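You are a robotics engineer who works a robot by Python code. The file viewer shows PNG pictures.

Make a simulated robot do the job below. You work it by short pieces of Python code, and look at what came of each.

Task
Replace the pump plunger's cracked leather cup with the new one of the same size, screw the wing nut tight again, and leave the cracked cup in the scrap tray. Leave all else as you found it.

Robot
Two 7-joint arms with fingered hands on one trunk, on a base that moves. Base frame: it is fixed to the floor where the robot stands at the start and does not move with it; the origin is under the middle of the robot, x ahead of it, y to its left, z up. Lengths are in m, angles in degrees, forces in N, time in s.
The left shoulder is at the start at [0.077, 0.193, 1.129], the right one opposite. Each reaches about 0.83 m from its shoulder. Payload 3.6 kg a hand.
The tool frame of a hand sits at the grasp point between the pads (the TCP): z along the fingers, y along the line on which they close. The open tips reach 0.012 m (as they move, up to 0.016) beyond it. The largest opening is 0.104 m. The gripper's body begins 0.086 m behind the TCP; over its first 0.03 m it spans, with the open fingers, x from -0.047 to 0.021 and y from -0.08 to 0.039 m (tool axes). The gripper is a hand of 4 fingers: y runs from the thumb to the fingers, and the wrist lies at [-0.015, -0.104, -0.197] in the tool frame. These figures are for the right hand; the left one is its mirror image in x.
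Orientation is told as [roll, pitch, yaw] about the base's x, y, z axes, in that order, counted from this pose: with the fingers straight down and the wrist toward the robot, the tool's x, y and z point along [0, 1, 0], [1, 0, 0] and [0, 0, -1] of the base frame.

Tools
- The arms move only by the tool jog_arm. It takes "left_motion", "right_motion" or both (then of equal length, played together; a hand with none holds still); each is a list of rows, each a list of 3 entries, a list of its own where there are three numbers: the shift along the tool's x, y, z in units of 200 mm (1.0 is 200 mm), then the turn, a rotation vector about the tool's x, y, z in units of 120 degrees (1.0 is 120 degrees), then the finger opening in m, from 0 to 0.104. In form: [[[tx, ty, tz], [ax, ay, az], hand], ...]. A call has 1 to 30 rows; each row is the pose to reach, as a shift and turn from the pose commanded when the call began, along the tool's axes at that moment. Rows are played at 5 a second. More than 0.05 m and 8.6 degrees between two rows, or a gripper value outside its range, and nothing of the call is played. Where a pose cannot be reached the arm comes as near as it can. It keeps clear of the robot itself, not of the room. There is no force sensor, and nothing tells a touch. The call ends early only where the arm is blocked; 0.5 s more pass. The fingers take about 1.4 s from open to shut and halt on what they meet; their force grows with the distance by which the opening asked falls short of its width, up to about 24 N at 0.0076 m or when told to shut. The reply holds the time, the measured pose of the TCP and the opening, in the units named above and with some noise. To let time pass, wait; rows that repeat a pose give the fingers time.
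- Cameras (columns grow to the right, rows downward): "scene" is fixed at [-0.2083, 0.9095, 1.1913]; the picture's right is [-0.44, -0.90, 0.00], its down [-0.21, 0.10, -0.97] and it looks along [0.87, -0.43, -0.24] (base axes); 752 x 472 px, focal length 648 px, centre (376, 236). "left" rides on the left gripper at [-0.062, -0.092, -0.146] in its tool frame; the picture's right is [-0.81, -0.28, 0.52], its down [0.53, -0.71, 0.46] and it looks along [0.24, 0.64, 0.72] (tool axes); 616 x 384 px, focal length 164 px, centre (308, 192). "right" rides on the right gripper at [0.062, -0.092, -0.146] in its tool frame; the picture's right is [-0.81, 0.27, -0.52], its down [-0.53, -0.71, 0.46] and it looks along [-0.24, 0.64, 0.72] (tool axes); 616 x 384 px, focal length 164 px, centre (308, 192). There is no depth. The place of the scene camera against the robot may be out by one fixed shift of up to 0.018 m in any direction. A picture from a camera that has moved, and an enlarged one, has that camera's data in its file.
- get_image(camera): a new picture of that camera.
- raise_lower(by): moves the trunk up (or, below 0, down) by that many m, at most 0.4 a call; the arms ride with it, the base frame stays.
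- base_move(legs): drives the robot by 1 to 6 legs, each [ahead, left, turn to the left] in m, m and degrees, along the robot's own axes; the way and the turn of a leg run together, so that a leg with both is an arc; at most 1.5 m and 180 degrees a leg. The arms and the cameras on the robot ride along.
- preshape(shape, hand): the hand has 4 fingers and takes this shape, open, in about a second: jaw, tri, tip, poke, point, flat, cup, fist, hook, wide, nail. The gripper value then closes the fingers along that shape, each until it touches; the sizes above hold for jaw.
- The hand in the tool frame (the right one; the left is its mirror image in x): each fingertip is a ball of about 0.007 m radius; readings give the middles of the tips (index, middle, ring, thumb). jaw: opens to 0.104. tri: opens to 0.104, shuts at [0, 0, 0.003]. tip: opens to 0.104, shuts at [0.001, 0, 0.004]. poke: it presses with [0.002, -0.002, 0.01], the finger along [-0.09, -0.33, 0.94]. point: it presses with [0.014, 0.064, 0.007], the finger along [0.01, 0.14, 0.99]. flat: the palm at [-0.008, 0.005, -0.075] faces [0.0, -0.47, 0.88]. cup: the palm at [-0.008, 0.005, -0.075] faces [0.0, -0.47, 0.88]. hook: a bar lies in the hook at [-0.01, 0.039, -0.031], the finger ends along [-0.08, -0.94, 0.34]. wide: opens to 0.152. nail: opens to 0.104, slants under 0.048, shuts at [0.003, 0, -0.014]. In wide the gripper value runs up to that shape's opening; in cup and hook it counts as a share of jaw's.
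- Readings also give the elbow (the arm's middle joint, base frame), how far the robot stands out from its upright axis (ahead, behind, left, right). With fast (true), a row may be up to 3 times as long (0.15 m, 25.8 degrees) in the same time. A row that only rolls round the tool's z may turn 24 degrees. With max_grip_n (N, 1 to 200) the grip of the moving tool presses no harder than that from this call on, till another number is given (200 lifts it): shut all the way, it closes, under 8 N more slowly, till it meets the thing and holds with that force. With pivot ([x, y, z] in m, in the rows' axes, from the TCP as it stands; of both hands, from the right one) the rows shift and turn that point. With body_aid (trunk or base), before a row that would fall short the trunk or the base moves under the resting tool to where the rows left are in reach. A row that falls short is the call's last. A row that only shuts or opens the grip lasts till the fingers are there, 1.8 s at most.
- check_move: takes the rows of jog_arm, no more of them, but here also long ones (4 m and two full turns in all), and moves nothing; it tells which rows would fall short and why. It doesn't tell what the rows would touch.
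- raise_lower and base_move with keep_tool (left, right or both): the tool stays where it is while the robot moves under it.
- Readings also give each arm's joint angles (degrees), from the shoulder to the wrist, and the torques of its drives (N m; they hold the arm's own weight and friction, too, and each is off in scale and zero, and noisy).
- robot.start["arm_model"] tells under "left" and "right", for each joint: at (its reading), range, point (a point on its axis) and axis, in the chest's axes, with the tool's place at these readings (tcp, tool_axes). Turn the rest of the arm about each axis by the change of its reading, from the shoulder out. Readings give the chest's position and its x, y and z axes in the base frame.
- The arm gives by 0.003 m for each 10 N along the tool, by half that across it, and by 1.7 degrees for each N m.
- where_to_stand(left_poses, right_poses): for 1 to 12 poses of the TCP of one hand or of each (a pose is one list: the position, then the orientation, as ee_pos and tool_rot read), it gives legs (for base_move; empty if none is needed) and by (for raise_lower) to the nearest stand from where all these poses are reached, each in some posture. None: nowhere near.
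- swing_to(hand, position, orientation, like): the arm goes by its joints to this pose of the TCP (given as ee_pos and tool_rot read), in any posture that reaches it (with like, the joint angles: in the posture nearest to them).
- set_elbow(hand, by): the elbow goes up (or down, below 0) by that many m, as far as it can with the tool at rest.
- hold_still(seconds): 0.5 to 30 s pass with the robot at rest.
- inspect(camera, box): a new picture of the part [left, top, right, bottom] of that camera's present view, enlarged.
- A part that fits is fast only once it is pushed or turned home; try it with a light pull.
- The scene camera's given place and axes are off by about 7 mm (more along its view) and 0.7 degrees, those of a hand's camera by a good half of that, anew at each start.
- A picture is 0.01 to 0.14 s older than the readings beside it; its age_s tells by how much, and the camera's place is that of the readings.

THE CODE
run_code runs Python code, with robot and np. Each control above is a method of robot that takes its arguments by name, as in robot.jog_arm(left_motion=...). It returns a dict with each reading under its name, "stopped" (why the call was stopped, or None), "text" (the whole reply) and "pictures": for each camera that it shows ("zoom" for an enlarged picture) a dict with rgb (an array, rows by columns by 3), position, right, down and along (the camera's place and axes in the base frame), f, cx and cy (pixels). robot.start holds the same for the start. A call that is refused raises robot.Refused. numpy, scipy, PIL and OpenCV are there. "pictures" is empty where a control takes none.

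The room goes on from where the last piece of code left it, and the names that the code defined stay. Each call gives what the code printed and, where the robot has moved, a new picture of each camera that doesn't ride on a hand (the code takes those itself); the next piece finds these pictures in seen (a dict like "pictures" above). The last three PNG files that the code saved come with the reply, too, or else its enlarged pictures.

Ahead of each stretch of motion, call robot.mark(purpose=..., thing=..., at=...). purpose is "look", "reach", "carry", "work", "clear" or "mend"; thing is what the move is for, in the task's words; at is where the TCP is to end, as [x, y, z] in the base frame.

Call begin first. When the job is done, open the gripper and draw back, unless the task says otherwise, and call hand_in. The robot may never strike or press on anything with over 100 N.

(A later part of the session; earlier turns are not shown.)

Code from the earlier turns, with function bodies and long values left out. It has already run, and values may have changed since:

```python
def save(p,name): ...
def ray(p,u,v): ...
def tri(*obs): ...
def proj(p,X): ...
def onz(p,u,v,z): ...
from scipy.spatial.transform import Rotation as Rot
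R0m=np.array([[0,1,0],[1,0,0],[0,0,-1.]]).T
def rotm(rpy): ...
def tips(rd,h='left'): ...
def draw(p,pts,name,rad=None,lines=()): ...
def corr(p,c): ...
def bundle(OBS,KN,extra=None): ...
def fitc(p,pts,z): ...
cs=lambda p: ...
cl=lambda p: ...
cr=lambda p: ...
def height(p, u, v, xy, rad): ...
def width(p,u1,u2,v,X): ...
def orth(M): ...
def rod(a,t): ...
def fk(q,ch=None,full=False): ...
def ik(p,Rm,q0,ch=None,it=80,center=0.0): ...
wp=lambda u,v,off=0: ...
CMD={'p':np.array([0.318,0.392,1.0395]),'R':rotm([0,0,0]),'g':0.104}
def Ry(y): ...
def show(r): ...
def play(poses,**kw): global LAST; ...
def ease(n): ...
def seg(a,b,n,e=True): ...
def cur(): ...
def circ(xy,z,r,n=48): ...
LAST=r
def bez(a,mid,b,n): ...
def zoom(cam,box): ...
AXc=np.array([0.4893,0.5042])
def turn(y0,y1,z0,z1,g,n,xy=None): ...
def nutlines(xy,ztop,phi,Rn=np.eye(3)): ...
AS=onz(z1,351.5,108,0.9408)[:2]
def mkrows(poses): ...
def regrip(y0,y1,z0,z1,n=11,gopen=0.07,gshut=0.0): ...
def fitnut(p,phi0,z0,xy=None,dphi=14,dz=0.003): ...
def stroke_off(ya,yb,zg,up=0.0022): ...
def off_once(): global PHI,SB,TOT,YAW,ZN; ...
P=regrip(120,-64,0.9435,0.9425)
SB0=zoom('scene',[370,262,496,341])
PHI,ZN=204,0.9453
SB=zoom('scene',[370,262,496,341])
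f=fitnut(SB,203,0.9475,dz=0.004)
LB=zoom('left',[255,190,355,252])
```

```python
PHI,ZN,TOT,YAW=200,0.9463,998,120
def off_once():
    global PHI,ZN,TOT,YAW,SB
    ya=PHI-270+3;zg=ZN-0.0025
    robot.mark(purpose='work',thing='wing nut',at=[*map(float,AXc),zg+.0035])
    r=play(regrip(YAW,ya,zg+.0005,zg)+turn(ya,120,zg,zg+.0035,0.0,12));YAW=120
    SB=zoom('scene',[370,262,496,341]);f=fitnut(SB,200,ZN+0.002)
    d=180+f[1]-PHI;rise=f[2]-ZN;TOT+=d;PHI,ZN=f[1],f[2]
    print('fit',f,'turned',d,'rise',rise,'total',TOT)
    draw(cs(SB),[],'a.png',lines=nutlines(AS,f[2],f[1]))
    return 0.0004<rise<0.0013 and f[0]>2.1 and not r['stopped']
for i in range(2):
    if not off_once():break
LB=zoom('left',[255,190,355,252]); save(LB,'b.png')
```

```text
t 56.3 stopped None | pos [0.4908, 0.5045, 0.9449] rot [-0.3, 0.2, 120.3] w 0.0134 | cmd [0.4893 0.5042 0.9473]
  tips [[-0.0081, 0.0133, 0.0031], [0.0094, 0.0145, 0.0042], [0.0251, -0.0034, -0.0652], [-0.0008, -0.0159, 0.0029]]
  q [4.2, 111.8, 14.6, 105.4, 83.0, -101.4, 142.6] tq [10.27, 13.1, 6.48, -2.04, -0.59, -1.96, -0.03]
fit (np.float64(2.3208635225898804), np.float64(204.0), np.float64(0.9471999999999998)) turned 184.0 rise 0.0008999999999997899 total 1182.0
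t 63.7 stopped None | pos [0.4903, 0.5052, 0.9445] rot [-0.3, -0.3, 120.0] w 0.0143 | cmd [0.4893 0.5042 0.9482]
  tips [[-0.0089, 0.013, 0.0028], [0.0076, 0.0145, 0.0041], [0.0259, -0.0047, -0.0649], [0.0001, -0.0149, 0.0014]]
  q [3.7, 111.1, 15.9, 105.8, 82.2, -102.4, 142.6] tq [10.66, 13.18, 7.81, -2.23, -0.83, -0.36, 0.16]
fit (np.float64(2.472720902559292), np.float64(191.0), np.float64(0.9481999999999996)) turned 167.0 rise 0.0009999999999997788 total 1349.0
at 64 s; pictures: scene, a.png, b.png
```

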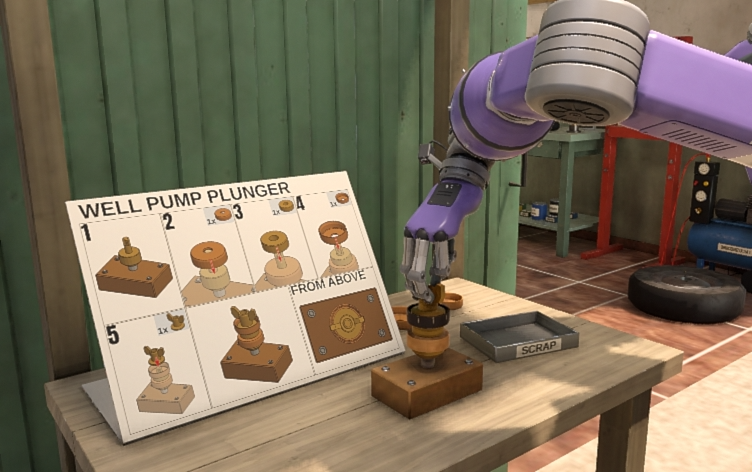

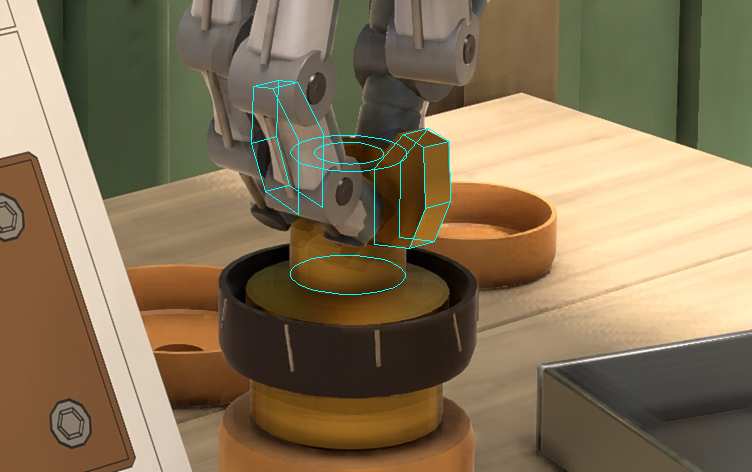

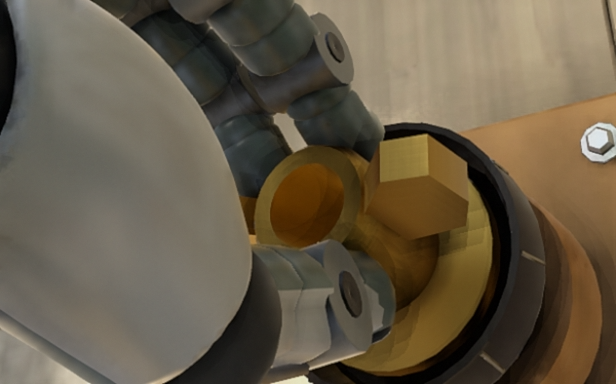

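```python
def off_once(yb=126):
    global PHI,ZN,TOT,YAW,SB
    ya=max(PHI-270+3,-72);zg=ZN-0.003
    robot.mark(purpose='work',thing='wing nut',at=[*map(float,AXc),zg+.003])
    r=play(regrip(YAW,ya,zg+.0005,zg)+turn(ya,yb,zg,zg+.003,0.0,12));YAW=yb
    SB=zoom('scene',[370,262,496,341]);f=fitnut(SB,yb+78,ZN+0.002,dphi=18)
    d=180+f[1]-PHI;rise=f[2]-ZN;TOT+=d;PHI,ZN=f[1],f[2]
    print('fit',f,'turned',d,'rise',rise,'total',TOT)
    draw(cs(SB),[],'a.png',lines=nutlines(AS,f[2],f[1]))
    return 0.0004<rise<0.0013 and f[0]>2.1 and not r['stopped']
for i in range(2):
    if not off_once():break
LB=zoom('left',[255,190,355,252]); save(LB,'b.png')
```

```text
t 71.3 stopped None | pos [0.4874, 0.5043, 0.9476] rot [0.1, 0.2, 126.2] w 0.0117 | cmd [0.4893 0.5042 0.9482]
  tips [[-0.0093, 0.0129, 0.0038], [0.0111, 0.0133, 0.0045], [0.0252, -0.0043, -0.0666], [-0.0001, -0.0148, 0.0025]]
  q [1.9, 113.1, 16.3, 102.6, 86.9, -102.7, 146.3] tq [10.72, 11.65, 6.84, -2.52, -0.85, -0.27, 0.05]
fit (np.float64(2.5259056280174694), np.float64(205.0), np.float64(0.9485999999999994)) turned 194.0 rise 0.0003999999999998449 total 1543.0
at 71 s; pictures: scene, a.png, b.png
```

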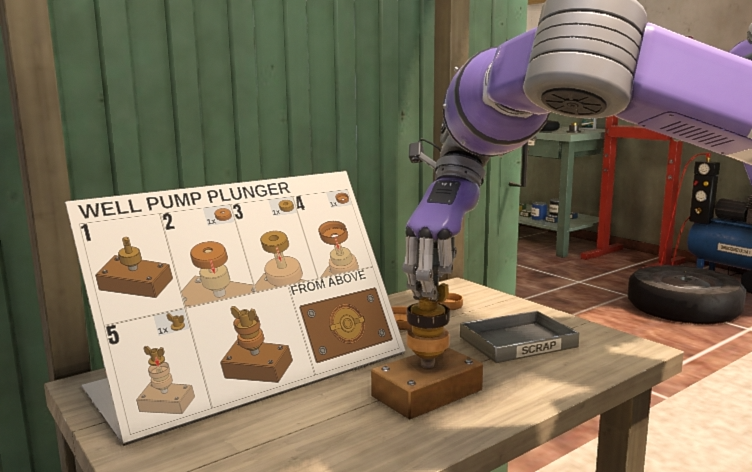

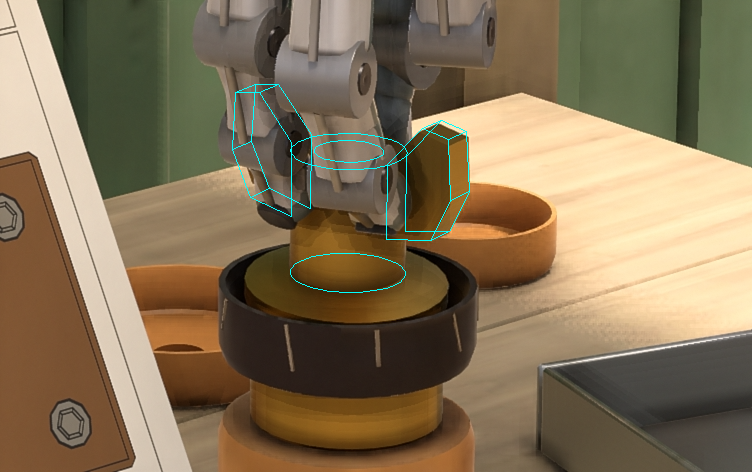

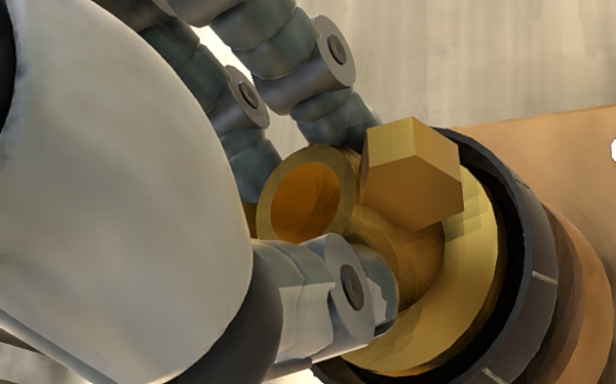

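```python
def off_once(yb=126):
    global PHI,ZN,TOT,YAW,SB
    ya=max(PHI-270+3,-72);zg=ZN-0.0035
    robot.mark(purpose='work',thing='wing nut',at=[*map(float,AXc),zg+.0035])
    r=play(regrip(YAW,ya,zg+.0005,zg)+turn(ya,yb,zg,zg+.0035,0.0,12));YAW=yb
    SB=zoom('scene',[370,262,496,341]);f=fitnut(SB,yb+78,ZN+0.002,dphi=18)
    d=180+f[1]-PHI;rise=f[2]-ZN;TOT+=d;PHI,ZN=f[1],f[2];ex=ZN-0.9411-TOT/360*0.00175
    print('fit',f,'turned',d,'rise',rise,'total',TOT,'excess',ex)
    draw(cs(SB),[],'a.png',lines=nutlines(AS,f[2],f[1]))
    return -0.0005<ex<0.0008 and f[0]>2.1 and not r['stopped']
for i in range(2):
    if not off_once():break
LB=zoom('left',[255,190,355,252]); save(LB,'b.png')
```

```text
t 78.7 stopped stopped in row 23 (left hand): the arm was blocked; the commanded pose is now the measured one | pos [0.5143, 0.485, 0.9494] rot [-2.0, 0.4, 62.3] w 0.0001 | cmd [0.4893 0.5042 0.9486]
  tips [[-0.0048, -0.014, -0.0028], [0.0063, 0.008, 0.0061], [0.025, -0.0045, -0.0654], [0.0218, 0.01, -0.0085]]
  q [49.1, 107.7, -26.5, 122.3, 62.6, -74.5, 97.8] tq [3.97, 12.71, 4.47, -2.02, -0.34, -1.2, 0.23]
time_s: 78.7
left_ee_pos: [0.5143, 0.485, 0.9494]
left_tool_rot: [-2.0, 0.4, 62.3]
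left_grip_width: 0.0001
left_shape: tri
left_fingertips: [[-0.0048, -0.014, -0.0028], [0.0063, 0.008, 0.0061], [0.025, -0.0045, -0.0654], [0.0218, 0.01, -0.0085]]
left_joint angles: [49.1, 107.7, -26.5, 122.3, 62.6, -74.5, 97.8]
left_joint torques: [3.97, 12.71, 4.47, -2.02, -0.34, -1.2, 0.23]
left_elbow: [0.1789, 0.4933, 1.217]
right_ee_pos: [0.455, 0.037, 1.12]
right_tool_rot: [-0.1, 0.0, -0.2]
right_grip_width: 0.1038
right_shape: jaw
right_fingertips: [[0.0057, 0.0584, 0.003], [-0.0112, 0.0592, 0.0042], [-0.028, 0.0592, 0.0006], [0.0002, -0.0587, 0.0017]]
right_joint angles: [142.1, 12.4, -66.4, 123.7, -92.3, 115.2, -72.4]
right_joint torques: [9.98, 1.33, 6.04, -3.1, -0.41, 0.35, -0.04]
right_elbow: [0.4625, -0.236, 1.2521]
left joints allow a turn about the tool's z of: [50.0, -10.0]
trunk travel left (down, up): [-0.362, 0.174]
robot x, y, heading: [0.1006, 0.0018, -0.1]
stands out: [0.446, 0.27, 0.565, 0.306]
chest position: [0.1615, -0.0009, 1.14]
chest axes: [[0.8578, -0.0039, -0.514], [0.0047, 1.0, 0.0004], [0.514, -0.0027, 0.8578]]
stopped in row 23 (left hand): the arm was blocked; the commanded pose is now the measured one
fit (np.float64(2.482307363575836), np.float64(188.0), np.float64(0.9490999999999993)) turned 163.0 rise 0.0004999999999998339 total 1706.0 excess -0.0002930555555563253
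at 79 s; pictures: scene, a.png, b.png
```

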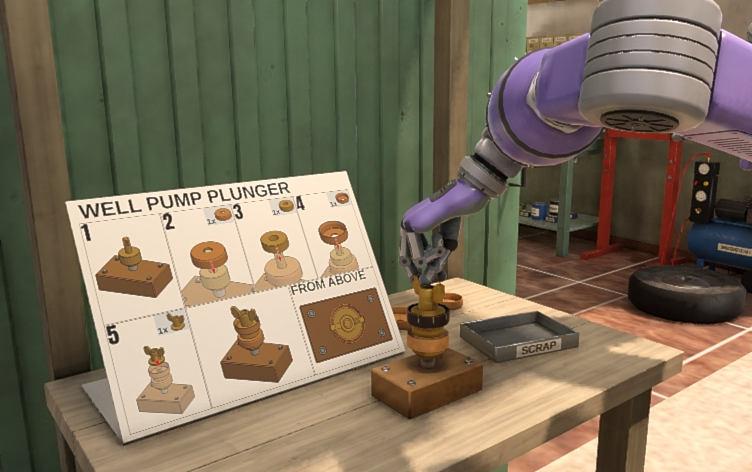

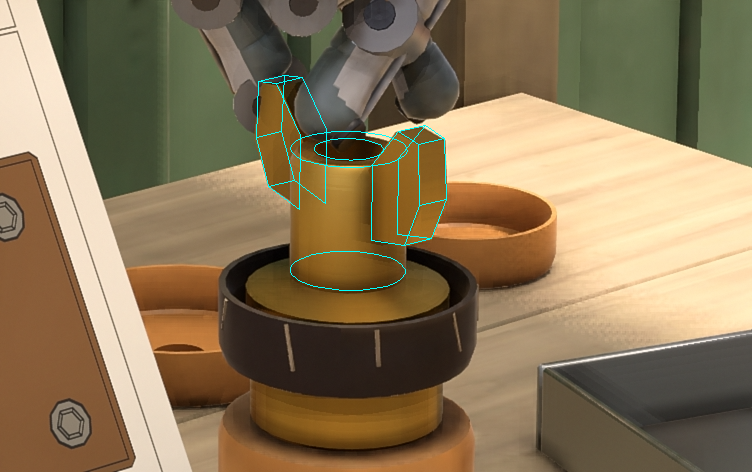

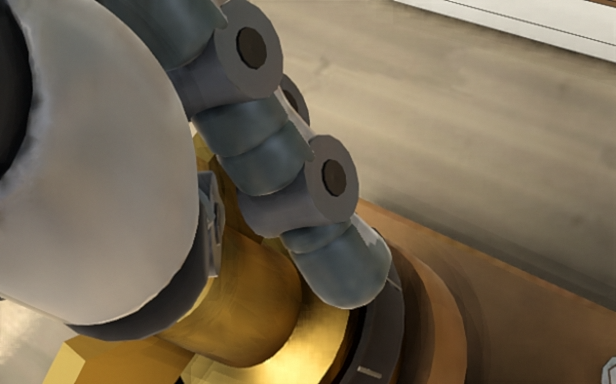

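```python
r=LAST;T=tips(r);print(T,'rel axis',T[:,:2]-AS)
CMD.update(p=np.array(r['left_ee_pos']),R=rotm(r['left_tool_rot']),g=0.0)
CH=(np.array(r['chest position']),orth(np.array(r['chest axes']).T))
SA=zoom('scene',[365,235,491,335]); draw(cs(SA),T,'a.png',0.007)
x=robot.get_image(camera='left')['pictures']['left'];save(x,'b.png')
x=robot.get_image(camera='right')['pictures']['right'];save(x,'c.png')
q=r['left_joint angles'];print(fk(q,None,True)[2])
for dy in (10,30,58,-30,-120):
    print(dy,robot.check_move(left_motion=mkrows([(CMD['p']+[0,0,.03],CMD['R'],0.05),(np.r_[AXc,0.98],Ry(62+dy),0.05)]))['text'])
```

```text
[[0.512  0.4704 0.9525]
 [0.5126 0.4949 0.943 ]
 [0.4883 0.4941 1.0139]
 [0.4994 0.5042 0.9571]] rel axis [[ 0.0224 -0.0344]
 [ 0.023  -0.01  ]
 [-0.0013 -0.0108]
 [ 0.0098 -0.0007]]
[[0.1792 0.1236 1.1298]
 [0.1796 0.1916 1.1298]
 [0.1711 0.2808 1.1568]
 [0.18   0.4929 1.2163]
 [0.2742 0.4817 1.1975]
 [0.4465 0.4036 1.1466]
 [0.463  0.432  1.1025]]
10 every row is in reach
left fingertips at the last pose, as now bent (base frame): [[0.489, 0.489, 0.982], [0.486, 0.513, 0.973], [0.464, 0.507, 1.044], [0.471, 0.52, 0.987]]
30 every row is in reach
left fingertips at the last pose, as now bent (base frame): [[0.494, 0.49, 0.982], [0.483, 0.511, 0.973], [0.464, 0.498, 1.044], [0.467, 0.513, 0.987]]
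58 every row is in reach
left fingertips at the last pose, as now bent (base frame): [[0.5, 0.494, 0.982], [0.48, 0.507, 0.973], [0.47, 0.487, 1.044], [0.465, 0.501, 0.987]]
-30 every row is in reach
left fingertips at the last pose, as now bent (base frame): [[0.479, 0.493, 0.982], [0.493, 0.513, 0.973], [0.472, 0.522, 1.044], [0.485, 0.528, 0.987]]
-120 every row is in reach
left fingertips at the last pose, as now bent (base frame): [[0.478, 0.513, 0.982], [0.498, 0.5, 0.973], [0.508, 0.521, 1.044], [0.513, 0.507, 0.987]]
at 79 s; pictures: scene, a.png, b.png, c.png
```

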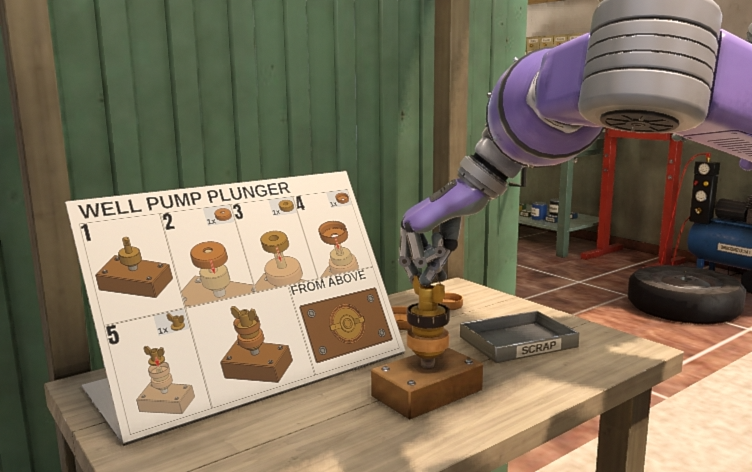

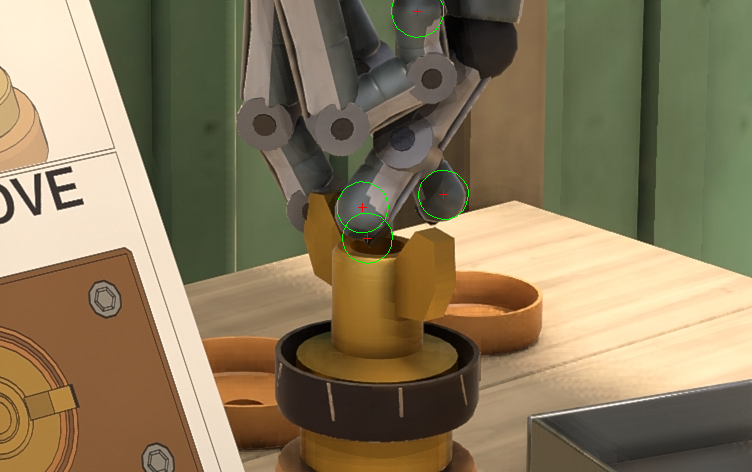

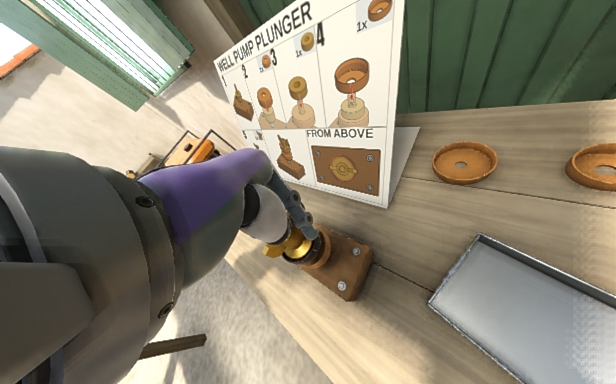

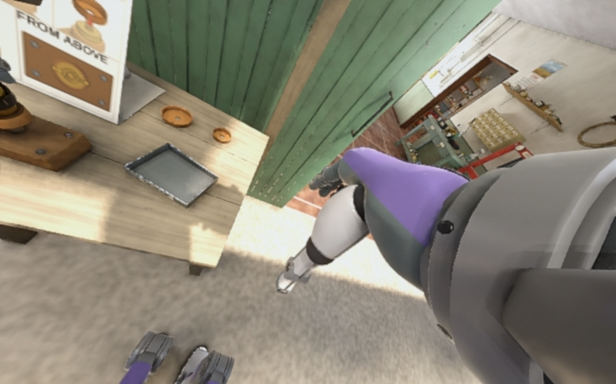

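```python
def smin(q):
    pp,RR,P,A=fk(q,None,True);J=np.r_[np.cross(A,pp-P).T,0.25*A.T];return np.linalg.svd(J)[1][-1]
def nullstep(q,dz):
    p,Rm,P,A=fk(q,None,True);z0=P[3][2];q=np.array(q,float)
    for k in range(200):
        pp,RR,P,A=fk(q,None,True);J=np.r_[np.cross(A,pp-P).T,0.25*A.T];n=np.linalg.svd(J)[2][-1]
        g=fk(q+n,None,True)[2][3][2]-P[3][2];e=z0+dz-P[3][2]
        if abs(e)<.002:break
        q=ik(p,Rm,q+n*np.sign(g*e))[0]
    return q
def simstrokes(q,ya,yb,n=4,z=0.947,verbose=True):
    y=Rot.from_matrix(fk(q)[1]@R0m.T).as_euler('xyz',degrees=True)[2]
    for k in range(n):
        for ye in (ya,yb):
            ms=1;mv=0;j2=[]
            for yy in np.linspace(y,ye,40)[1:]:
                qn,e=ik(np.r_[AXc,z],Ry(yy),q);mv=max(mv,abs(qn-q).max()/abs(ye-y)*39);q=qn;ms=min(ms,smin(q));j2.append(q[1])
            y=ye
            if k in(0,n-1):print('  ',ye,np.round(q),'smin',round(ms,3),'max ratio',round(mv,2),'j2',round(min(j2)),round(max(j2)),'elbow',fk(q,None,True)[2][3],round(e,4))
    return q
qn=ik(np.r_[AXc,0.947],Ry(62),LAST['left_joint angles'])[0]
for dz in (0,0.04,0.08,0.12):
    q=nullstep(qn,dz);print(dz,np.round(q),fk(q,None,True)[2][3]);simstrokes(q,-70,120)
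print('earlier');simstrokes(np.array([1.9,113.1,16.3,102.6,86.9,-102.7,146.3]),-62,126,1);simstrokes(np.array([-17.2,105.4,41.4,100.3,80.4,-113.2,149.2]),-60,120,4)
```

```text
0 [ 52. 114. -35. 123.  63. -68.  97.] [0.1623 0.4836 1.2423]
   -70 [ 88.  93. -56.  77. 128. -88. -85.] smin 0.044 max ratio 2.58 j2 93 123 elbow [0.1972 0.5044 1.1386] 0.0
   120 [  7. 116.   9. 106.  86. -97. 143.] smin 0.039 max ratio 2.7 j2 95 126 elbow [0.265  0.47   1.2457] 0.0
   -70 [ 84.  93. -53.  77. 129. -88. -86.] smin 0.024 max ratio 3.41 j2 93 132 elbow [0.1972 0.5044 1.1397] 0.0
   120 [  8. 128.  -3. 106.  95. -83. 143.] smin 0.022 max ratio 4.27 j2 95 136 elbow [0.2832 0.4371 1.2947] 0.0
0.04 [ 42. 122. -31. 123.  66. -60. 101.] [0.1767 0.4654 1.2823]
   -70 [ 85.  93. -54.  77. 129. -88. -86.] smin 0.03 max ratio 3.2 j2 93 129 elbow [0.1972 0.5044 1.1394] 0.0
   120 [  8. 126.  -1. 106.  94. -85. 143.] smin 0.025 max ratio 3.55 j2 95 133 elbow [0.2802 0.4425 1.2885] 0.0
   -70 [ 84.  93. -53.  77. 129. -88. -86.] smin 0.019 max ratio 3.91 j2 93 135 elbow [0.1972 0.5044 1.1398] 0.0
   120 [  8. 129.  -3. 106.  96. -83. 143.] smin 0.02 max ratio 4.83 j2 95 137 elbow [0.2844 0.4351 1.297 ] 0.0
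0.08 [ 33. 130. -30. 123.  68. -50. 107.] [0.1988 0.4389 1.3214]
   -70 [ -1. 137. -39.  77.  24.  75.  45.] smin 0.019 max ratio 3.08 j2 130 147 elbow [0.3125 0.4189 1.2998] 0.0
   120 [  8. 130.  -4. 106.  96. -82. 142.] smin 0.022 max ratio 2.65 j2 127 147 elbow [0.2858 0.4326 1.2998] 0.0
   -70 [ 84.  93. -53.  77. 129. -88. -86.] smin 0.019 max ratio 3.93 j2 93 135 elbow [0.1972 0.5044 1.1398] 0.0
   120 [  8. 129.  -3. 106.  96. -83. 143.] smin 0.02 max ratio 4.84 j2 95 137 elbow [0.2844 0.4351 1.2971] 0.0
0.12 [ 23. 142. -32. 123.  69. -36. 115.] [0.2364 0.3955 1.361 ]
   -70 [  7. 129. -33.  77.  10.  72.  55.] smin 0.048 max ratio 1.02 j2 129 142 elbow [0.2784 0.4429 1.2889] 0.0
   120 [  4. 145. -15. 106. 109. -66. 139.] smin 0.048 max ratio 1.03 j2 130 145 elbow [0.3184 0.3767 1.3412] 0.0
   -70 [  3. 133. -36.  77.  16.  73.  50.] smin 0.04 max ratio 1.32 j2 133 144 elbow [0.2941 0.4318 1.2954] 0.0
   120 [  6. 138. -10. 106. 103. -74. 141.] smin 0.038 max ratio 1.42 j2 133 143 elbow [0.3016 0.4053 1.3239] 0.0
earlier
   -62 [ 87.  96. -58.  81. 130. -81. -80.] smin 0.024 max ratio 2.58 j2 96 123 elbow [0.1815 0.5045 1.1482] 0.0
   126 [  4. 117.  10. 103.  90. -98. 147.] smin 0.04 max ratio 2.68 j2 98 126 elbow [0.274  0.4662 1.2478] 0.0
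   -60 [ -1.  81.  45.  82. 116. -90. -71.] smin 0.072 max ratio 1.28 j2 63 103 elbow [0.1828 0.5029 1.0937] 0.0
   120 [ -14.  102.   41.  106.   74. -113.  140.] smin 0.077 max ratio 1.29 j2 63 102 elbow [0.2538 0.4931 1.1724] 0.0
   -60 [ -1.  81.  45.  82. 116. -90. -71.] smin 0.072 max ratio 1.28 j2 63 100 elbow [0.1829 0.5029 1.0935] 0.0
   120 [ -13.  102.   41.  106.   74. -113.  140.] smin 0.077 max ratio 1.29 j2 63 102 elbow [0.2539 0.493  1.1728] 0.0
at 79 s; pictures: none, as the robot has not moved
```

```python
def simpath(q,poses,pr=True):
    mv=0;q=np.array(q,float);out=[]
    for p,Rm,g in poses:
        qn,e=ik(np.array(p),Rm,q);mv=max(mv,abs(qn-q).max());q=qn;out.append(q)
    if pr: print('  end',np.round(q),'max step',round(mv,1),'smin',round(min(map(smin,out)),3),'j6min',round(min(o[5] for o in out)),'elbow',fk(q,None,True)[2][3],round(e,4))
    return q
up=(CMD['p']+[0,0,.022],CMD['R'],0.02)
PA=seg(cur(),up,3)+seg(up,(np.r_[AXc,0.977],Ry(100),0.06),7)
q=simpath(LAST['left_joint angles'],PA)
for dz in (-0.04,-0.06,-0.08,-0.1):
    q1=nullstep(q,dz);print(dz,np.round(q1));q2=simpath(q1,turn(100,-80,0.977,0.947,0,14));simstrokes(q2,-80,104,2)
```

```text
end [  23.  104.    6.  114.   72. -104.  123.] max step 7.1 smin 0.035 j6min -104 elbow [0.2207 0.4929 1.2058] 0.0
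-0.04 [  13.   97.   22.  114.   66. -111.  120.]
  end [ 18.  97.   6.  73. 135. -90. -98.] max step 19.0 smin 0.024 j6min -114 elbow [0.2183 0.5008 1.1634] 0.0
   -80 [ 18.  97.   6.  73. 135. -90. -98.] smin 0.024 max ratio 0 j2 97 97 elbow [0.2183 0.5008 1.1634] 0.0
   104 [  9. 146. -19. 113.  99. -57. 133.] smin 0.014 max ratio 15.7 j2 94 147 elbow [0.3028 0.3721 1.3544] 0.0
   -80 [  3. 128. -27.  73.   5.  78.  50.] smin 0.049 max ratio 1.0 j2 128 146 elbow [0.289  0.445  1.2782] 0.0
   104 [  9. 146. -18. 113.  99. -57. 133.] smin 0.049 max ratio 0.99 j2 128 146 elbow [0.3011 0.3748 1.3532] 0.0
-0.06 [ -11.   94.   49.  114.   63. -115.  118.]
  end [ -6.  92.  38.  73. 128. -94. -94.] max step 20.8 smin 0.059 j6min -113 elbow [0.217  0.5027 1.1391] 0.0
   -80 [ -6.  92.  38.  73. 128. -94. -94.] smin 0.059 max ratio 0 j2 92 92 elbow [0.217  0.5027 1.1391] 0.0
   104 [ -10.   95.   41.  113.   64. -111.  125.] smin 0.06 max ratio 1.3 j2 63 95 elbow [0.2289 0.5004 1.1511] 0.0
   -80 [ -5.  92.  36.  73. 128. -94. -94.] smin 0.058 max ratio 1.29 j2 63 93 elbow [0.217  0.5026 1.1394] 0.0
   104 [  -9.   95.   40.  113.   64. -111.  125.] smin 0.059 max ratio 1.29 j2 63 95 elbow [0.2289 0.5003 1.152 ] 0.0
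-0.08 [ -14.   94.   51.  114.   63. -115.  118.]
  end [ -9.  92.  40.  73. 128. -94. -94.] max step 20.9 smin 0.062 j6min -113 elbow [0.217  0.5027 1.1384] 0.0
   -80 [ -9.  92.  40.  73. 128. -94. -94.] smin 0.062 max ratio 0 j2 92 92 elbow [0.217  0.5027 1.1384] 0.0
   104 [ -13.   95.   45.  113.   64. -112.  125.] smin 0.064 max ratio 1.31 j2 64 95 elbow [0.2289 0.5005 1.1491] 0.0
   -80 [ -8.  92.  40.  73. 128. -94. -94.] smin 0.061 max ratio 1.3 j2 64 93 elbow [0.217  0.5027 1.1386] 0.0
   104 [ -13.   95.   44.  113.   64. -112.  125.] smin 0.063 max ratio 1.31 j2 64 95 elbow [0.2289 0.5005 1.1497] 0.0
-0.1 [ -14.   94.   51.  114.   63. -115.  118.]
  end [ -9.  92.  40.  73. 128. -94. -94.] max step 20.9 smin 0.062 j6min -113 elbow [0.217  0.5027 1.1384] 0.0
   -80 [ -9.  92.  40.  73. 128. -94. -94.] smin 0.062 max ratio 0 j2 92 92 elbow [0.217  0.5027 1.1384] 0.0
   104 [ -13.   95.   45.  113.   64. -112.  125.] smin 0.064 max ratio 1.31 j2 64 95 elbow [0.2289 0.5005 1.1491] 0.0
   -80 [ -8.  92.  40.  73. 128. -94. -94.] smin 0.061 max ratio 1.3 j2 64 93 elbow [0.217  0.5027 1.1386] 0.0
   104 [ -13.   95.   44.  113.   64. -112.  125.] smin 0.063 max ratio 1.31 j2 64 95 elbow [0.2289 0.5005 1.1497] 0.0
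at 79 s; pictures: none, as the robot has not moved
```

```python
CH0=CH
def chest(dx,dz,tilt):
    t=np.radians(tilt);return (CH0[0]+[dx,0,dz],np.array([[np.cos(t),0,np.sin(t)],[0,1,0],[-np.sin(t),0,np.cos(t)]]))
for dx,dz,tilt in [(0,0,31),(0,.06,31),(-.03,.06,20),(0,.1,31),(-.05,.1,15),(0,.1,15),(-.1,0,31)]:
    CH=chest(dx,dz,tilt);print('chest',dx,dz,tilt)
    q=ik(np.r_[AXc,0.947],Ry(100),[-14,90,50,110,63,-105,120])[0]
    while q[5]>-103:
        q2=nullstep(q,-0.006)
        if abs(q2-q).max()<.1 or fk(q2,None,True)[2][3][2]<CH[0][2]-0.08:break
        q=q2
    q=simstrokes(q,-70,112,1)
    for y in (0,-30,-50):
        qq,e=ik(np.array([.778,.295,.812]),Ry(y),[-40,130,50,60,90,-30,20]);print('   cup',y,np.round(qq),round(e,4))
CH=CH0
```

```text
chest 0 0 31
   -70 [ -9.  87.  46.  77. 124. -91. -83.] smin 0.069 max ratio 1.32 j2 65 92 elbow [0.1981 0.5044 1.1211] 0.0
   112 [ -18.   98.   48.  109.   68. -113.  132.] smin 0.072 max ratio 1.33 j2 65 98 elbow [0.2417 0.4974 1.1585] 0.0
   cup 0 [-49. 140.  46.  71.  82. -26.  45.] 0.0
   cup -30 [-62. 137.  69.  57. 120. -36. -31.] 0.0
   cup -50 [-66. 145.  72.  36. 141. -53. -68.] 0.0
chest 0 0.06 31
   -70 [-36.  88.  59.  76. 129. -81. -91.] smin 0.077 max ratio 1.7 j2 68 92 elbow [0.1999 0.5043 1.1824] 0.0
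   112 [ -43.   98.   64.  108.   64. -107.  136.] smin 0.079 max ratio 1.72 j2 68 98 elbow [0.2464 0.4976 1.1962] 0.0
   cup 0 [-58. 143.  46.  64.  79. -20.  48.] 0.0
   cup -30 [-66. 143.  59.  48. 141. -29. -46.] 0.0
   cup -50 [-66. 147.  52.  37. 164. -44. -79.] 0.0131
chest -0.03 0.06 20
   -70 [-62.  94.  71.  70. 132. -80. -93.] smin 0.071 max ratio 1.87 j2 75 97 elbow [0.2027 0.5007 1.1912] 0.0
   112 [ -66.  102.   76.  102.   63. -107.  134.] smin 0.071 max ratio 1.87 j2 75 102 elbow [0.2434 0.491  1.1928] 0.0
   cup 0 [-66. 147.  38.  61.  88. -15.  45.] 0.0199
   cup -30 [-66. 147.  36.  55. 164. -19. -53.] 0.0342
   cup -50 [-66. 147.  39.  52. 164. -31. -70.] 0.058
chest 0 0.1 31
   -70 [-57.  90.  71.  74. 133. -75. -97.] smin 0.056 max ratio 13.39 j2 72 93 elbow [0.2087 0.5036 1.2214] 0.0
   112 [ -60.   98.   75.  107.   61. -103.  138.] smin 0.056 max ratio 2.22 j2 72 98 elbow [0.2519 0.4963 1.2209] 0.0
   cup 0 [-64. 147.  45.  57.  81. -16.  47.] 0.0
   cup -30 [-66. 147.  45.  46. 164. -23. -59.] 0.0092
   cup -50 [-66. 147.  48.  42. 164. -36. -77.] 0.0327
chest -0.05 0.1 15
   -70 [ -66.  101.   58.   63.  141.  -74. -101.] smin 0.06 max ratio 11.7 j2 80 103 elbow [0.217 0.493 1.233] 0.0
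   112 [-66. 108.  62.  96.  65. -98. 138.] smin 0.06 max ratio 2.11 j2 80 108 elbow [0.253  0.4803 1.2403] 0.0
   cup 0 [-66. 147.  28.  69.  56. -10.  84.] 0.0749
   cup -30 [-66. 147.  28.  65. 164.  -8. -49.] 0.0869
   cup -50 [-66. 147.  31.  63. 164. -19. -67.] 0.1069
chest 0 0.1 15
   -70 [-58.  90.  55.  74. 134. -74. -97.] smin 0.063 max ratio 18.38 j2 70 94 elbow [0.2102 0.5036 1.2264] 0.0
   112 [ -61.   99.   58.  107.   63. -100.  140.] smin 0.063 max ratio 2.02 j2 70 99 elbow [0.2571 0.4957 1.2374] 0.0
   cup 0 [-66. 147.  25.  73.  42. -10.  99.] 0.0412
   cup -30 [-66. 147.  26.  69. 164.  -8. -48.] 0.0562
   cup -50 [-66. 145.  30.  66. 164. -19. -68.] 0.079
chest -0.1 0 31
   -70 [-43. 110.  66.  49. 137. -88. -93.] smin 0.055 max ratio 1.63 j2 87 110 elbow [0.2105 0.4749 1.155 ] 0.0
   112 [ -40.  116.   65.   84.   70. -107.  127.] smin 0.059 max ratio 1.63 j2 87 116 elbow [0.2326 0.4616 1.1709] 0.0
   cup 0 [-66. 147.  76.  45.  86. -33.  20.] 0.0356
   cup -30 [-66. 147.  74.  37. 126. -36. -40.] 0.051
   cup -50 [-66. 147.  74.  34. 138. -44. -67.] 0.0718
at 79 s; pictures: none, as the robot has not moved
```

```python
robot.mark(purpose='mend',thing='wing nut',at=[*map(float,AXc),0.98])
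up=(CMD['p']+[0,0,.03],CMD['R'],0.004)
r=play(seg(cur(),up,4)+seg(up,(np.r_[AXc,0.980],Ry(98),0.07),9))
T=tips(r);print(T,r['left_elbow'])
SA=zoom('scene',[365,235,491,335]); draw(cs(SA),T,'a.png',0.007)
LA=zoom('left',[245,170,375,270]); save(LA,'b.png')
```

```text
t 81.8 stopped None | pos [0.49, 0.5025, 0.9785] rot [-0.1, 0.1, 99.0] w 0.068 | cmd [0.4893 0.5042 0.98  ]
  tips [[-0.0089, 0.0405, 0.0041], [0.0087, 0.0416, 0.004], [0.0246, -0.0066, -0.0557], [-0.0005, -0.0436, 0.0031]]
  q [25.0, 107.5, 2.3, 114.1, 73.9, -100.3, 123.3] tq [7.63, 13.46, 6.28, -1.46, -0.61, -0.31, -0.03]
[[0.4925 0.5439 0.9743]
 [0.4749 0.5422 0.9744]
 [0.4666 0.4922 1.0342]
 [0.4973 0.4595 0.9755]] [0.2226, 0.4881, 1.2206]
at 82 s; pictures: scene, a.png, b.png
```

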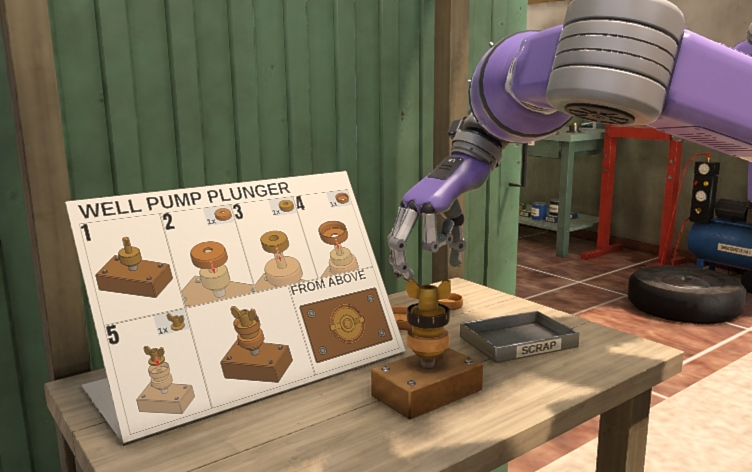

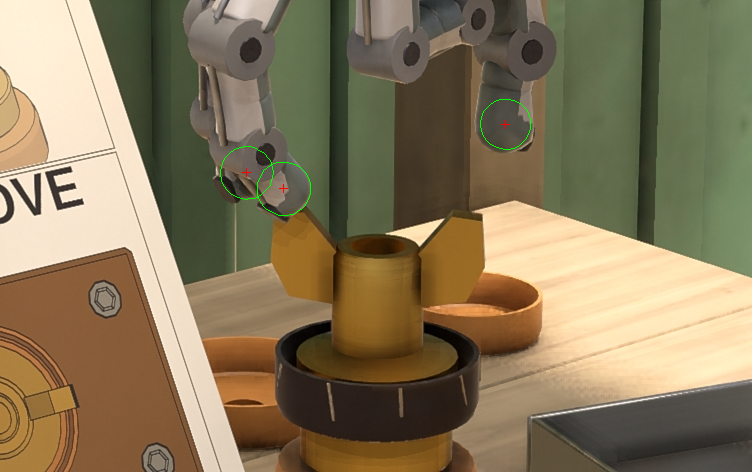

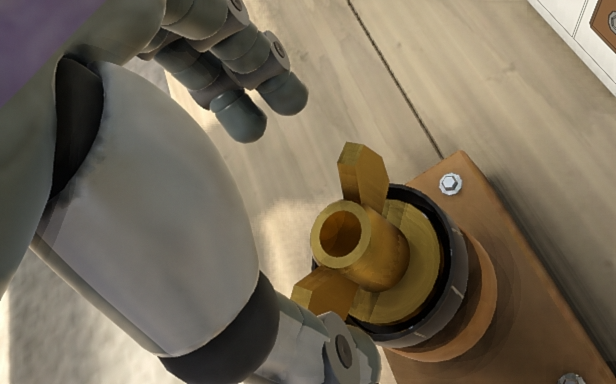

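```python
f=fitnut(SA,238,0.9493,dphi=20);print(f)
robot.mark(purpose='mend',thing='wing nut',at=[*map(float,AXc),0.98])
r=robot.set_elbow(hand='left',by=-0.07);LAST=r;show(r);print(r['left_elbow'],r['text'][-300:])
SA=zoom('scene',[365,235,491,335]); draw(cs(SA),tips(r),'a.png',0.007,lines=nutlines(AS,f[2],f[1]))
# the hand camera's given place rides on the readings: average a few
def handpose(n=12):
    Ps=[];Rs=[]
    for i in range(n):
        p=robot.get_image(camera='left')['pictures']['left'];Ps.append(p['position']);Rs.append(np.array([p['right'],p['down'],p['along']]).T)
    return np.array(Ps),np.array(Rs)
Ps,Rs=handpose(5);print(Ps)
```

```text
(np.float64(2.9939529165198557), np.float64(236.0), np.float64(0.9492999999999997))
t 82.9 stopped None | pos [0.4901, 0.5028, 0.9785] rot [-0.1, 0.1, 98.9] w 0.0692 | cmd [0.4893 0.5042 0.98  ]
  tips [[-0.009, 0.042, 0.0041], [0.0087, 0.0416, 0.004], [0.0246, -0.0066, -0.0557], [-0.0005, -0.0436, 0.0031]]
  q [11.3, 95.7, 24.8, 114.1, 65.1, -112.5, 118.4] tq [7.94, 13.21, 6.24, -0.4, -0.58, -0.24, 0.06]
[0.2227, 0.5, 1.1593] ]
right_elbow: [0.4612, -0.2368, 1.2525]
trunk travel left (down, up): [-0.362, 0.174]
robot x, y, heading: [0.1007, 0.0018, -0.1]
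stands out: [0.482, 0.27, 0.575, 0.306]
chest position: [0.1612, -0.0005, 1.1395]
chest axes: [[0.8577, -0.0045, -0.5142], [0.0053, 1.0, 0.0], [0.5142, -0.0027, 0.8577]]
[[0.5653 0.4218 1.1252]
 [0.5653 0.4218 1.1252]
 [0.5653 0.4218 1.1252]
 [0.5653 0.4218 1.1252]
 [0.5653 0.4218 1.1252]]
at 83 s; pictures: scene, a.png
```

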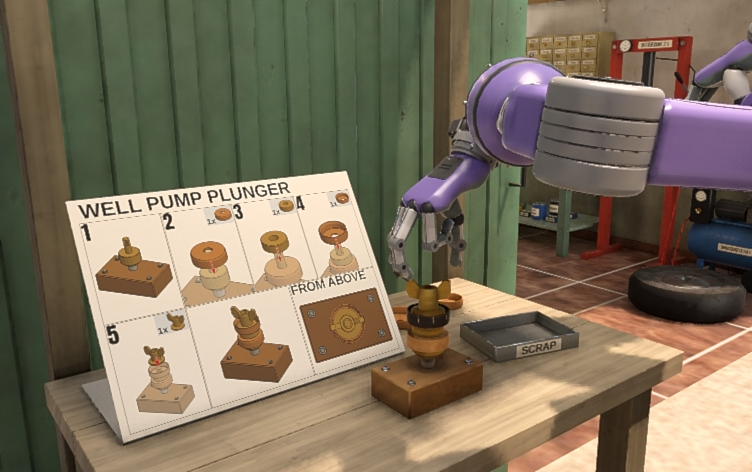

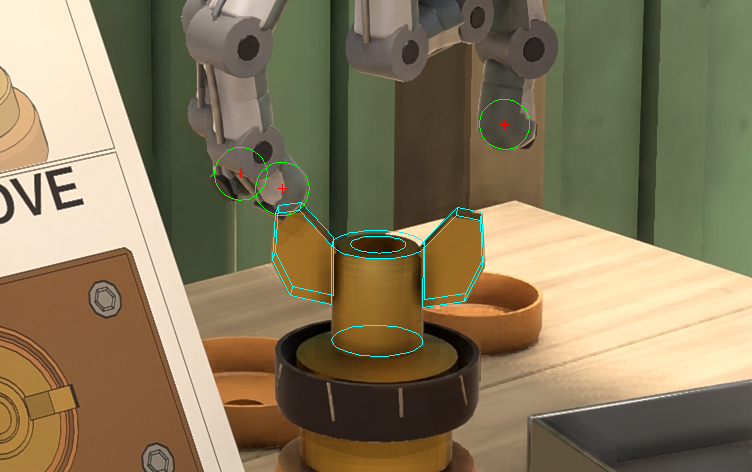

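```python
CMD.update(p=np.array([0.4901,0.5027,0.9785]),R=rotm([-0.1,0.1,98.95]),g=0.07)
CH=(np.array(r['chest position']),orth(np.array(r['chest axes']).T))
AXc=np.array([0.4894,0.5048]);PHI,ZN,TOT=236,0.9493,1754
ya=-32;zg=ZN-0.0042
n=12;P=[]
for s in ease(n):
    y=99+s*(ya-99);P.append((np.r_[CMD['p'][:2]+min(1,2*s)*(AXc-CMD['p'][:2]),0.9785+s*(zg-0.9785)],Ry(y),0.072 if y-ya>25 else 0.045+0.027*(y-ya)/25))
q=simpath(LAST['left_joint angles'],P)
robot.mark(purpose='reach',thing='wing nut',at=[*map(float,AXc),zg])
r=play(P);print(r['left_elbow'])
q=np.array(r['left_joint angles'])
for dz in (0,-.01,-.02,-.03,-.04,-.06):
    q1=nullstep(q,dz);print(dz,np.round(q1));simstrokes(q1,105,-75,1)
```

```text
end [ 12.  65.  49.  96.  92. -90. -39.] max step 16.5 smin 0.059 j6min -113 elbow [0.163  0.4843 1.0174] 0.0
Traceback (most recent call last):
  File "code35", line 10, in <module>
    r=play(P);print(r['left_elbow'])
  File "code11", line 17, in play
    r=robot.jog_arm(left_motion=mkrows(poses),**kw);LAST=r
Refused: row 2 steps farther than a row can; nothing moved
at 83 s; pictures: scene
```

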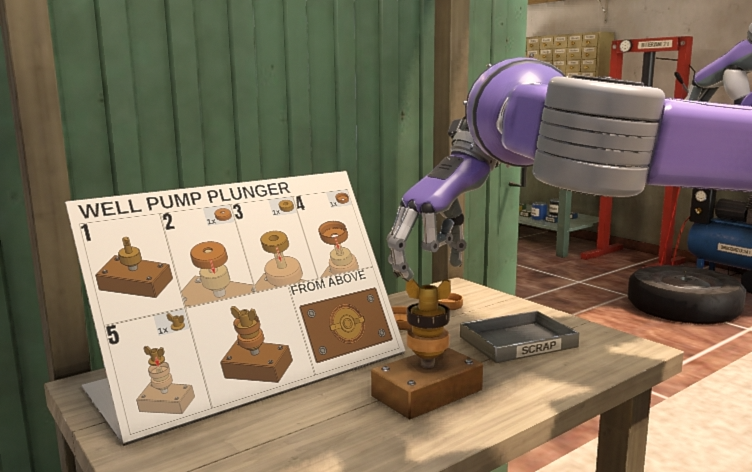

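```python
def trap(n,k=2):
    v=np.minimum(1,np.minimum(np.arange(1,n+1),np.arange(n,0,-1))/(k+0.5));return np.cumsum(v)/v.sum()
n=18;P=[]
for s in trap(n):
    y=99+s*(ya-99);P.append((np.r_[CMD['p'][:2]+min(1,2*s)*(AXc-CMD['p'][:2]),0.9785+s*(zg-0.9785)],Ry(y),0.072 if y-ya>25 else 0.045+0.027*(y-ya)/25))
q=simpath(LAST['left_joint angles'],P)
robot.mark(purpose='reach',thing='wing nut',at=[*map(float,AXc),zg])
r=play(P);print(r['left_elbow'])
q=np.array(r['left_joint angles'])
for dz in (0,-.01,-.02,-.03,-.04,-.06):
    q1=nullstep(q,dz);print(dz,np.round(q1));simstrokes(q1,105,-75,1)
```

```text
end [ 12.  65.  49.  96.  92. -90. -39.] max step 11.4 smin 0.058 j6min -113 elbow [0.1633 0.4842 1.0171] 0.0
t 87.0 stopped None | pos [0.4879, 0.5074, 0.9471] rot [0.1, 0.1, -32.2] w 0.044 | cmd [0.4894 0.5048 0.9451]
  tips [[-0.0086, 0.0271, 0.0029], [0.0092, 0.028, 0.0033], [0.0246, -0.0066, -0.0557], [-0.0001, -0.0275, 0.0022]]
  q [11.1, 65.3, 49.2, 95.9, 92.5, -90.2, -39.8] tq [4.36, 14.03, 6.02, 3.0, 0.34, 0.5, 0.04]
[0.1624, 0.4831, 1.0199]
0 [ 11.  65.  49.  96.  92. -90. -40.]
   105 [  11.  102.   14.  112.   70. -104.  129.] smin 0.031 max ratio 1.73 j2 59 102 elbow [0.2321 0.4953 1.188 ] 0.0
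   -75 [ 21.  88.  16.  75. 124. -94. -88.] smin 0.024 max ratio 1.93 j2 58 99 elbow [0.2082 0.504  1.122 ] 0.0
-0.01 [ 15.  64.  48.  96.  91. -92. -40.]
   105 [ 131.   86.  -98.  112.   62. -115.  124.] smin 0.018 max ratio 11.02 j2 58 87 elbow [0.2308 0.5011 1.1339] 0.0001
   -75 [ 138.   90. -104.   75.  126.  -93.  -89.] smin 0.09 max ratio 1.54 j2 88 111 elbow [0.2076 0.5041 1.1299] 0.0
-0.02 [ 19.  62.  47.  96.  88. -95. -40.]
   105 [ 131.   86.  -98.  112.   62. -115.  124.] smin 0.018 max ratio 11.02 j2 56 87 elbow [0.2308 0.5011 1.1339] 0.0001
   -75 [ 138.   90. -104.   75.  126.  -93.  -89.] smin 0.09 max ratio 1.54 j2 88 111 elbow [0.2076 0.5041 1.1299] 0.0
-0.03 [ 24.  60.  46.  96.  85. -99. -40.]
   105 [ 131.   86.  -98.  112.   62. -115.  124.] smin 0.018 max ratio 11.02 j2 53 87 elbow [0.2308 0.5011 1.1339] 0.0001
   -75 [ 138.   90. -104.   75.  126.  -93.  -89.] smin 0.09 max ratio 1.54 j2 88 111 elbow [0.2076 0.5041 1.1299] 0.0
-0.04 [  28.   58.   45.   96.   83. -102.  -40.]
   105 [ 131.   86.  -98.  112.   62. -115.  124.] smin 0.018 max ratio 11.02 j2 51 87 elbow [0.2308 0.5011 1.1339] 0.0001
   -75 [ 138.   90. -104.   75.  126.  -93.  -89.] smin 0.09 max ratio 1.54 j2 88 111 elbow [0.2076 0.5041 1.1299] 0.0
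-0.06 [  36.   53.   45.   96.   76. -109.  -42.]
   105 [ 131.   86.  -98.  112.   62. -115.  124.] smin 0.018 max ratio 11.02 j2 45 87 elbow [0.2308 0.5011 1.1339] 0.0001
   -75 [ 138.   90. -104.   75.  126.  -93.  -89.] smin 0.09 max ratio 1.54 j2 88 111 elbow [0.2076 0.5041 1.1299] 0.0
at 87 s; pictures: scene
```

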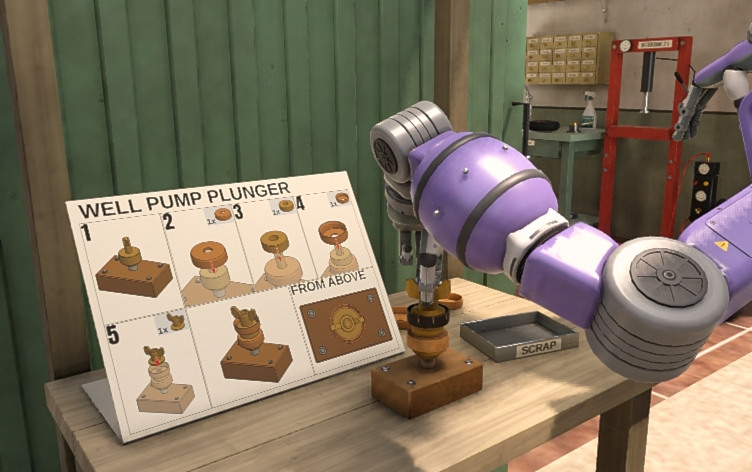

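```python
CMD['p']=np.array([0.4886,0.5061,0.9461])
for dz in (.02,.03,.04,.05,.06):
    q1=nullstep(q,dz);print(dz,np.round(q1),fk(q1,None,True)[2][3]);simstrokes(q1,105,-75,1)
```

```text
0.02 [  2.  68.  53.  96.  97. -85. -40.] [0.1508 0.4905 1.038 ]
   105 [  -3.   97.   33.  112.   66. -110.  127.] smin 0.081 max ratio 1.26 j2 62 97 elbow [0.2306 0.4998 1.1587] 0.0
   -75 [  4.  89.  31.  75. 125. -93. -88.] smin 0.049 max ratio 1.28 j2 62 94 elbow [0.2078 0.5041 1.1267] 0.0
0.03 [ -2.  69.  55.  96.  98. -83. -40.] [0.1466 0.4927 1.047 ]
   105 [  -9.   96.   40.  112.   65. -111.  126.] smin 0.096 max ratio 1.29 j2 63 96 elbow [0.2305 0.5003 1.1531] 0.0
   -75 [ -2.  89.  37.  75. 125. -93. -88.] smin 0.058 max ratio 1.28 j2 63 94 elbow [0.2077 0.5041 1.1275] 0.0
0.04 [ -8.  71.  58.  96. 100. -81. -41.] [0.1426 0.4947 1.0569]
   105 [ -16.   95.   47.  112.   64. -112.  126.] smin 0.102 max ratio 1.32 j2 65 95 elbow [0.2305 0.5006 1.1487] 0.0
   -75 [ -9.  89.  43.  75. 126. -93. -88.] smin 0.066 max ratio 1.31 j2 64 93 elbow [0.2077 0.5041 1.1282] 0.0
0.05 [-14.  72.  62.  96. 103. -78. -41.] [0.1388 0.4966 1.0676]
   105 [ -22.   95.   54.  112.   63. -113.  125.] smin 0.102 max ratio 1.36 j2 66 95 elbow [0.2306 0.5008 1.1449] 0.0
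   -75 [-16.  89.  50.  75. 126. -93. -89.] smin 0.073 max ratio 1.35 j2 66 93 elbow [0.2077 0.5041 1.1287] 0.0
0.06 [-20.  73.  66.  96. 105. -76. -42.] [0.1358 0.4981 1.0776]
   105 [ -29.   94.   61.  112.   63. -114.  125.] smin 0.101 max ratio 1.4 j2 67 94 elbow [0.2306 0.5009 1.1419] 0.0
   -75 [-22.  89.  56.  75. 126. -93. -89.] smin 0.078 max ratio 1.39 j2 67 93 elbow [0.2077 0.5041 1.1291] 0.0
at 87 s; pictures: none, as the robot has not moved
```

```python
robot.mark(purpose='mend',thing='wing nut',at=[*map(float,AXc),zg])
r=robot.set_elbow(hand='left',by=0.05);LAST=r;show(r)
robot.mark(purpose='work',thing='wing nut',at=[*map(float,AXc),zg+.003])
P=[(np.r_[AXc,zg],Ry(-32),0.03),(np.r_[AXc,zg],Ry(-32),0.0)]+turn(-32,100,zg,zg+.0033,0.0,11)
simpath(r['left_joint angles'],P)
r=play(P);YAW=100
def nutcheck(phi,show_=True):
    global PHI,ZN,TOT,SB
    SB=zoom('scene',[370,262,496,341]);f=fitnut(SB,phi,ZN+0.001,dphi=20,dz=0.004)
    draw(cs(SB),[],'a.png',lines=nutlines(AS,f[2],f[1]));return f
f=nutcheck(180);TOT+=f[1]+180-PHI;PHI,ZN=f[1],f[2];print(f,TOT,'excess',ZN-0.9411-TOT/360*0.00175)
LB=zoom('left',[255,190,355,252]); save(LB,'b.png')
```

```text
t 88.2 stopped None | pos [0.4881, 0.5072, 0.947] rot [0.1, 0.1, -32.0] w 0.0458 | cmd [0.4886 0.5061 0.9461]
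  tips [[-0.0091, 0.0306, 0.0043], [0.009, 0.0296, 0.0044], [0.0246, -0.0066, -0.0557], [-0.0002, -0.0298, 0.0029]]
  q [-13.1, 71.5, 61.2, 96.0, 102.3, -78.6, -41.1] tq [4.36, 10.84, 6.66, 1.74, 0.36, 0.33, 0.01]
  end [ -21.   93.   54.  114.   61. -112.  120.] max step 20.2 smin 0.1 j6min -112 elbow [0.2223 0.5023 1.1397] 0.0
t 92.2 stopped None | pos [0.4896, 0.5039, 0.9478] rot [0.1, -0.6, 100.0] w 0.0149 | cmd [0.4894 0.5048 0.9484]
  tips [[-0.0092, 0.0134, 0.0036], [0.0101, 0.0136, 0.0034], [0.0248, -0.0041, -0.0666], [0.0018, -0.0143, 0.0032]]
  q [-17.3, 93.1, 49.5, 114.5, 60.9, -111.8, 120.8] tq [7.61, 9.5, 6.94, 0.2, -0.68, -0.39, 0.05]
(np.float64(1.9292320510757643), np.float64(186.0), np.float64(0.9521999999999994)) 1884.0 excess 0.0019416666666659983
at 92 s; pictures: scene, a.png, b.png
```

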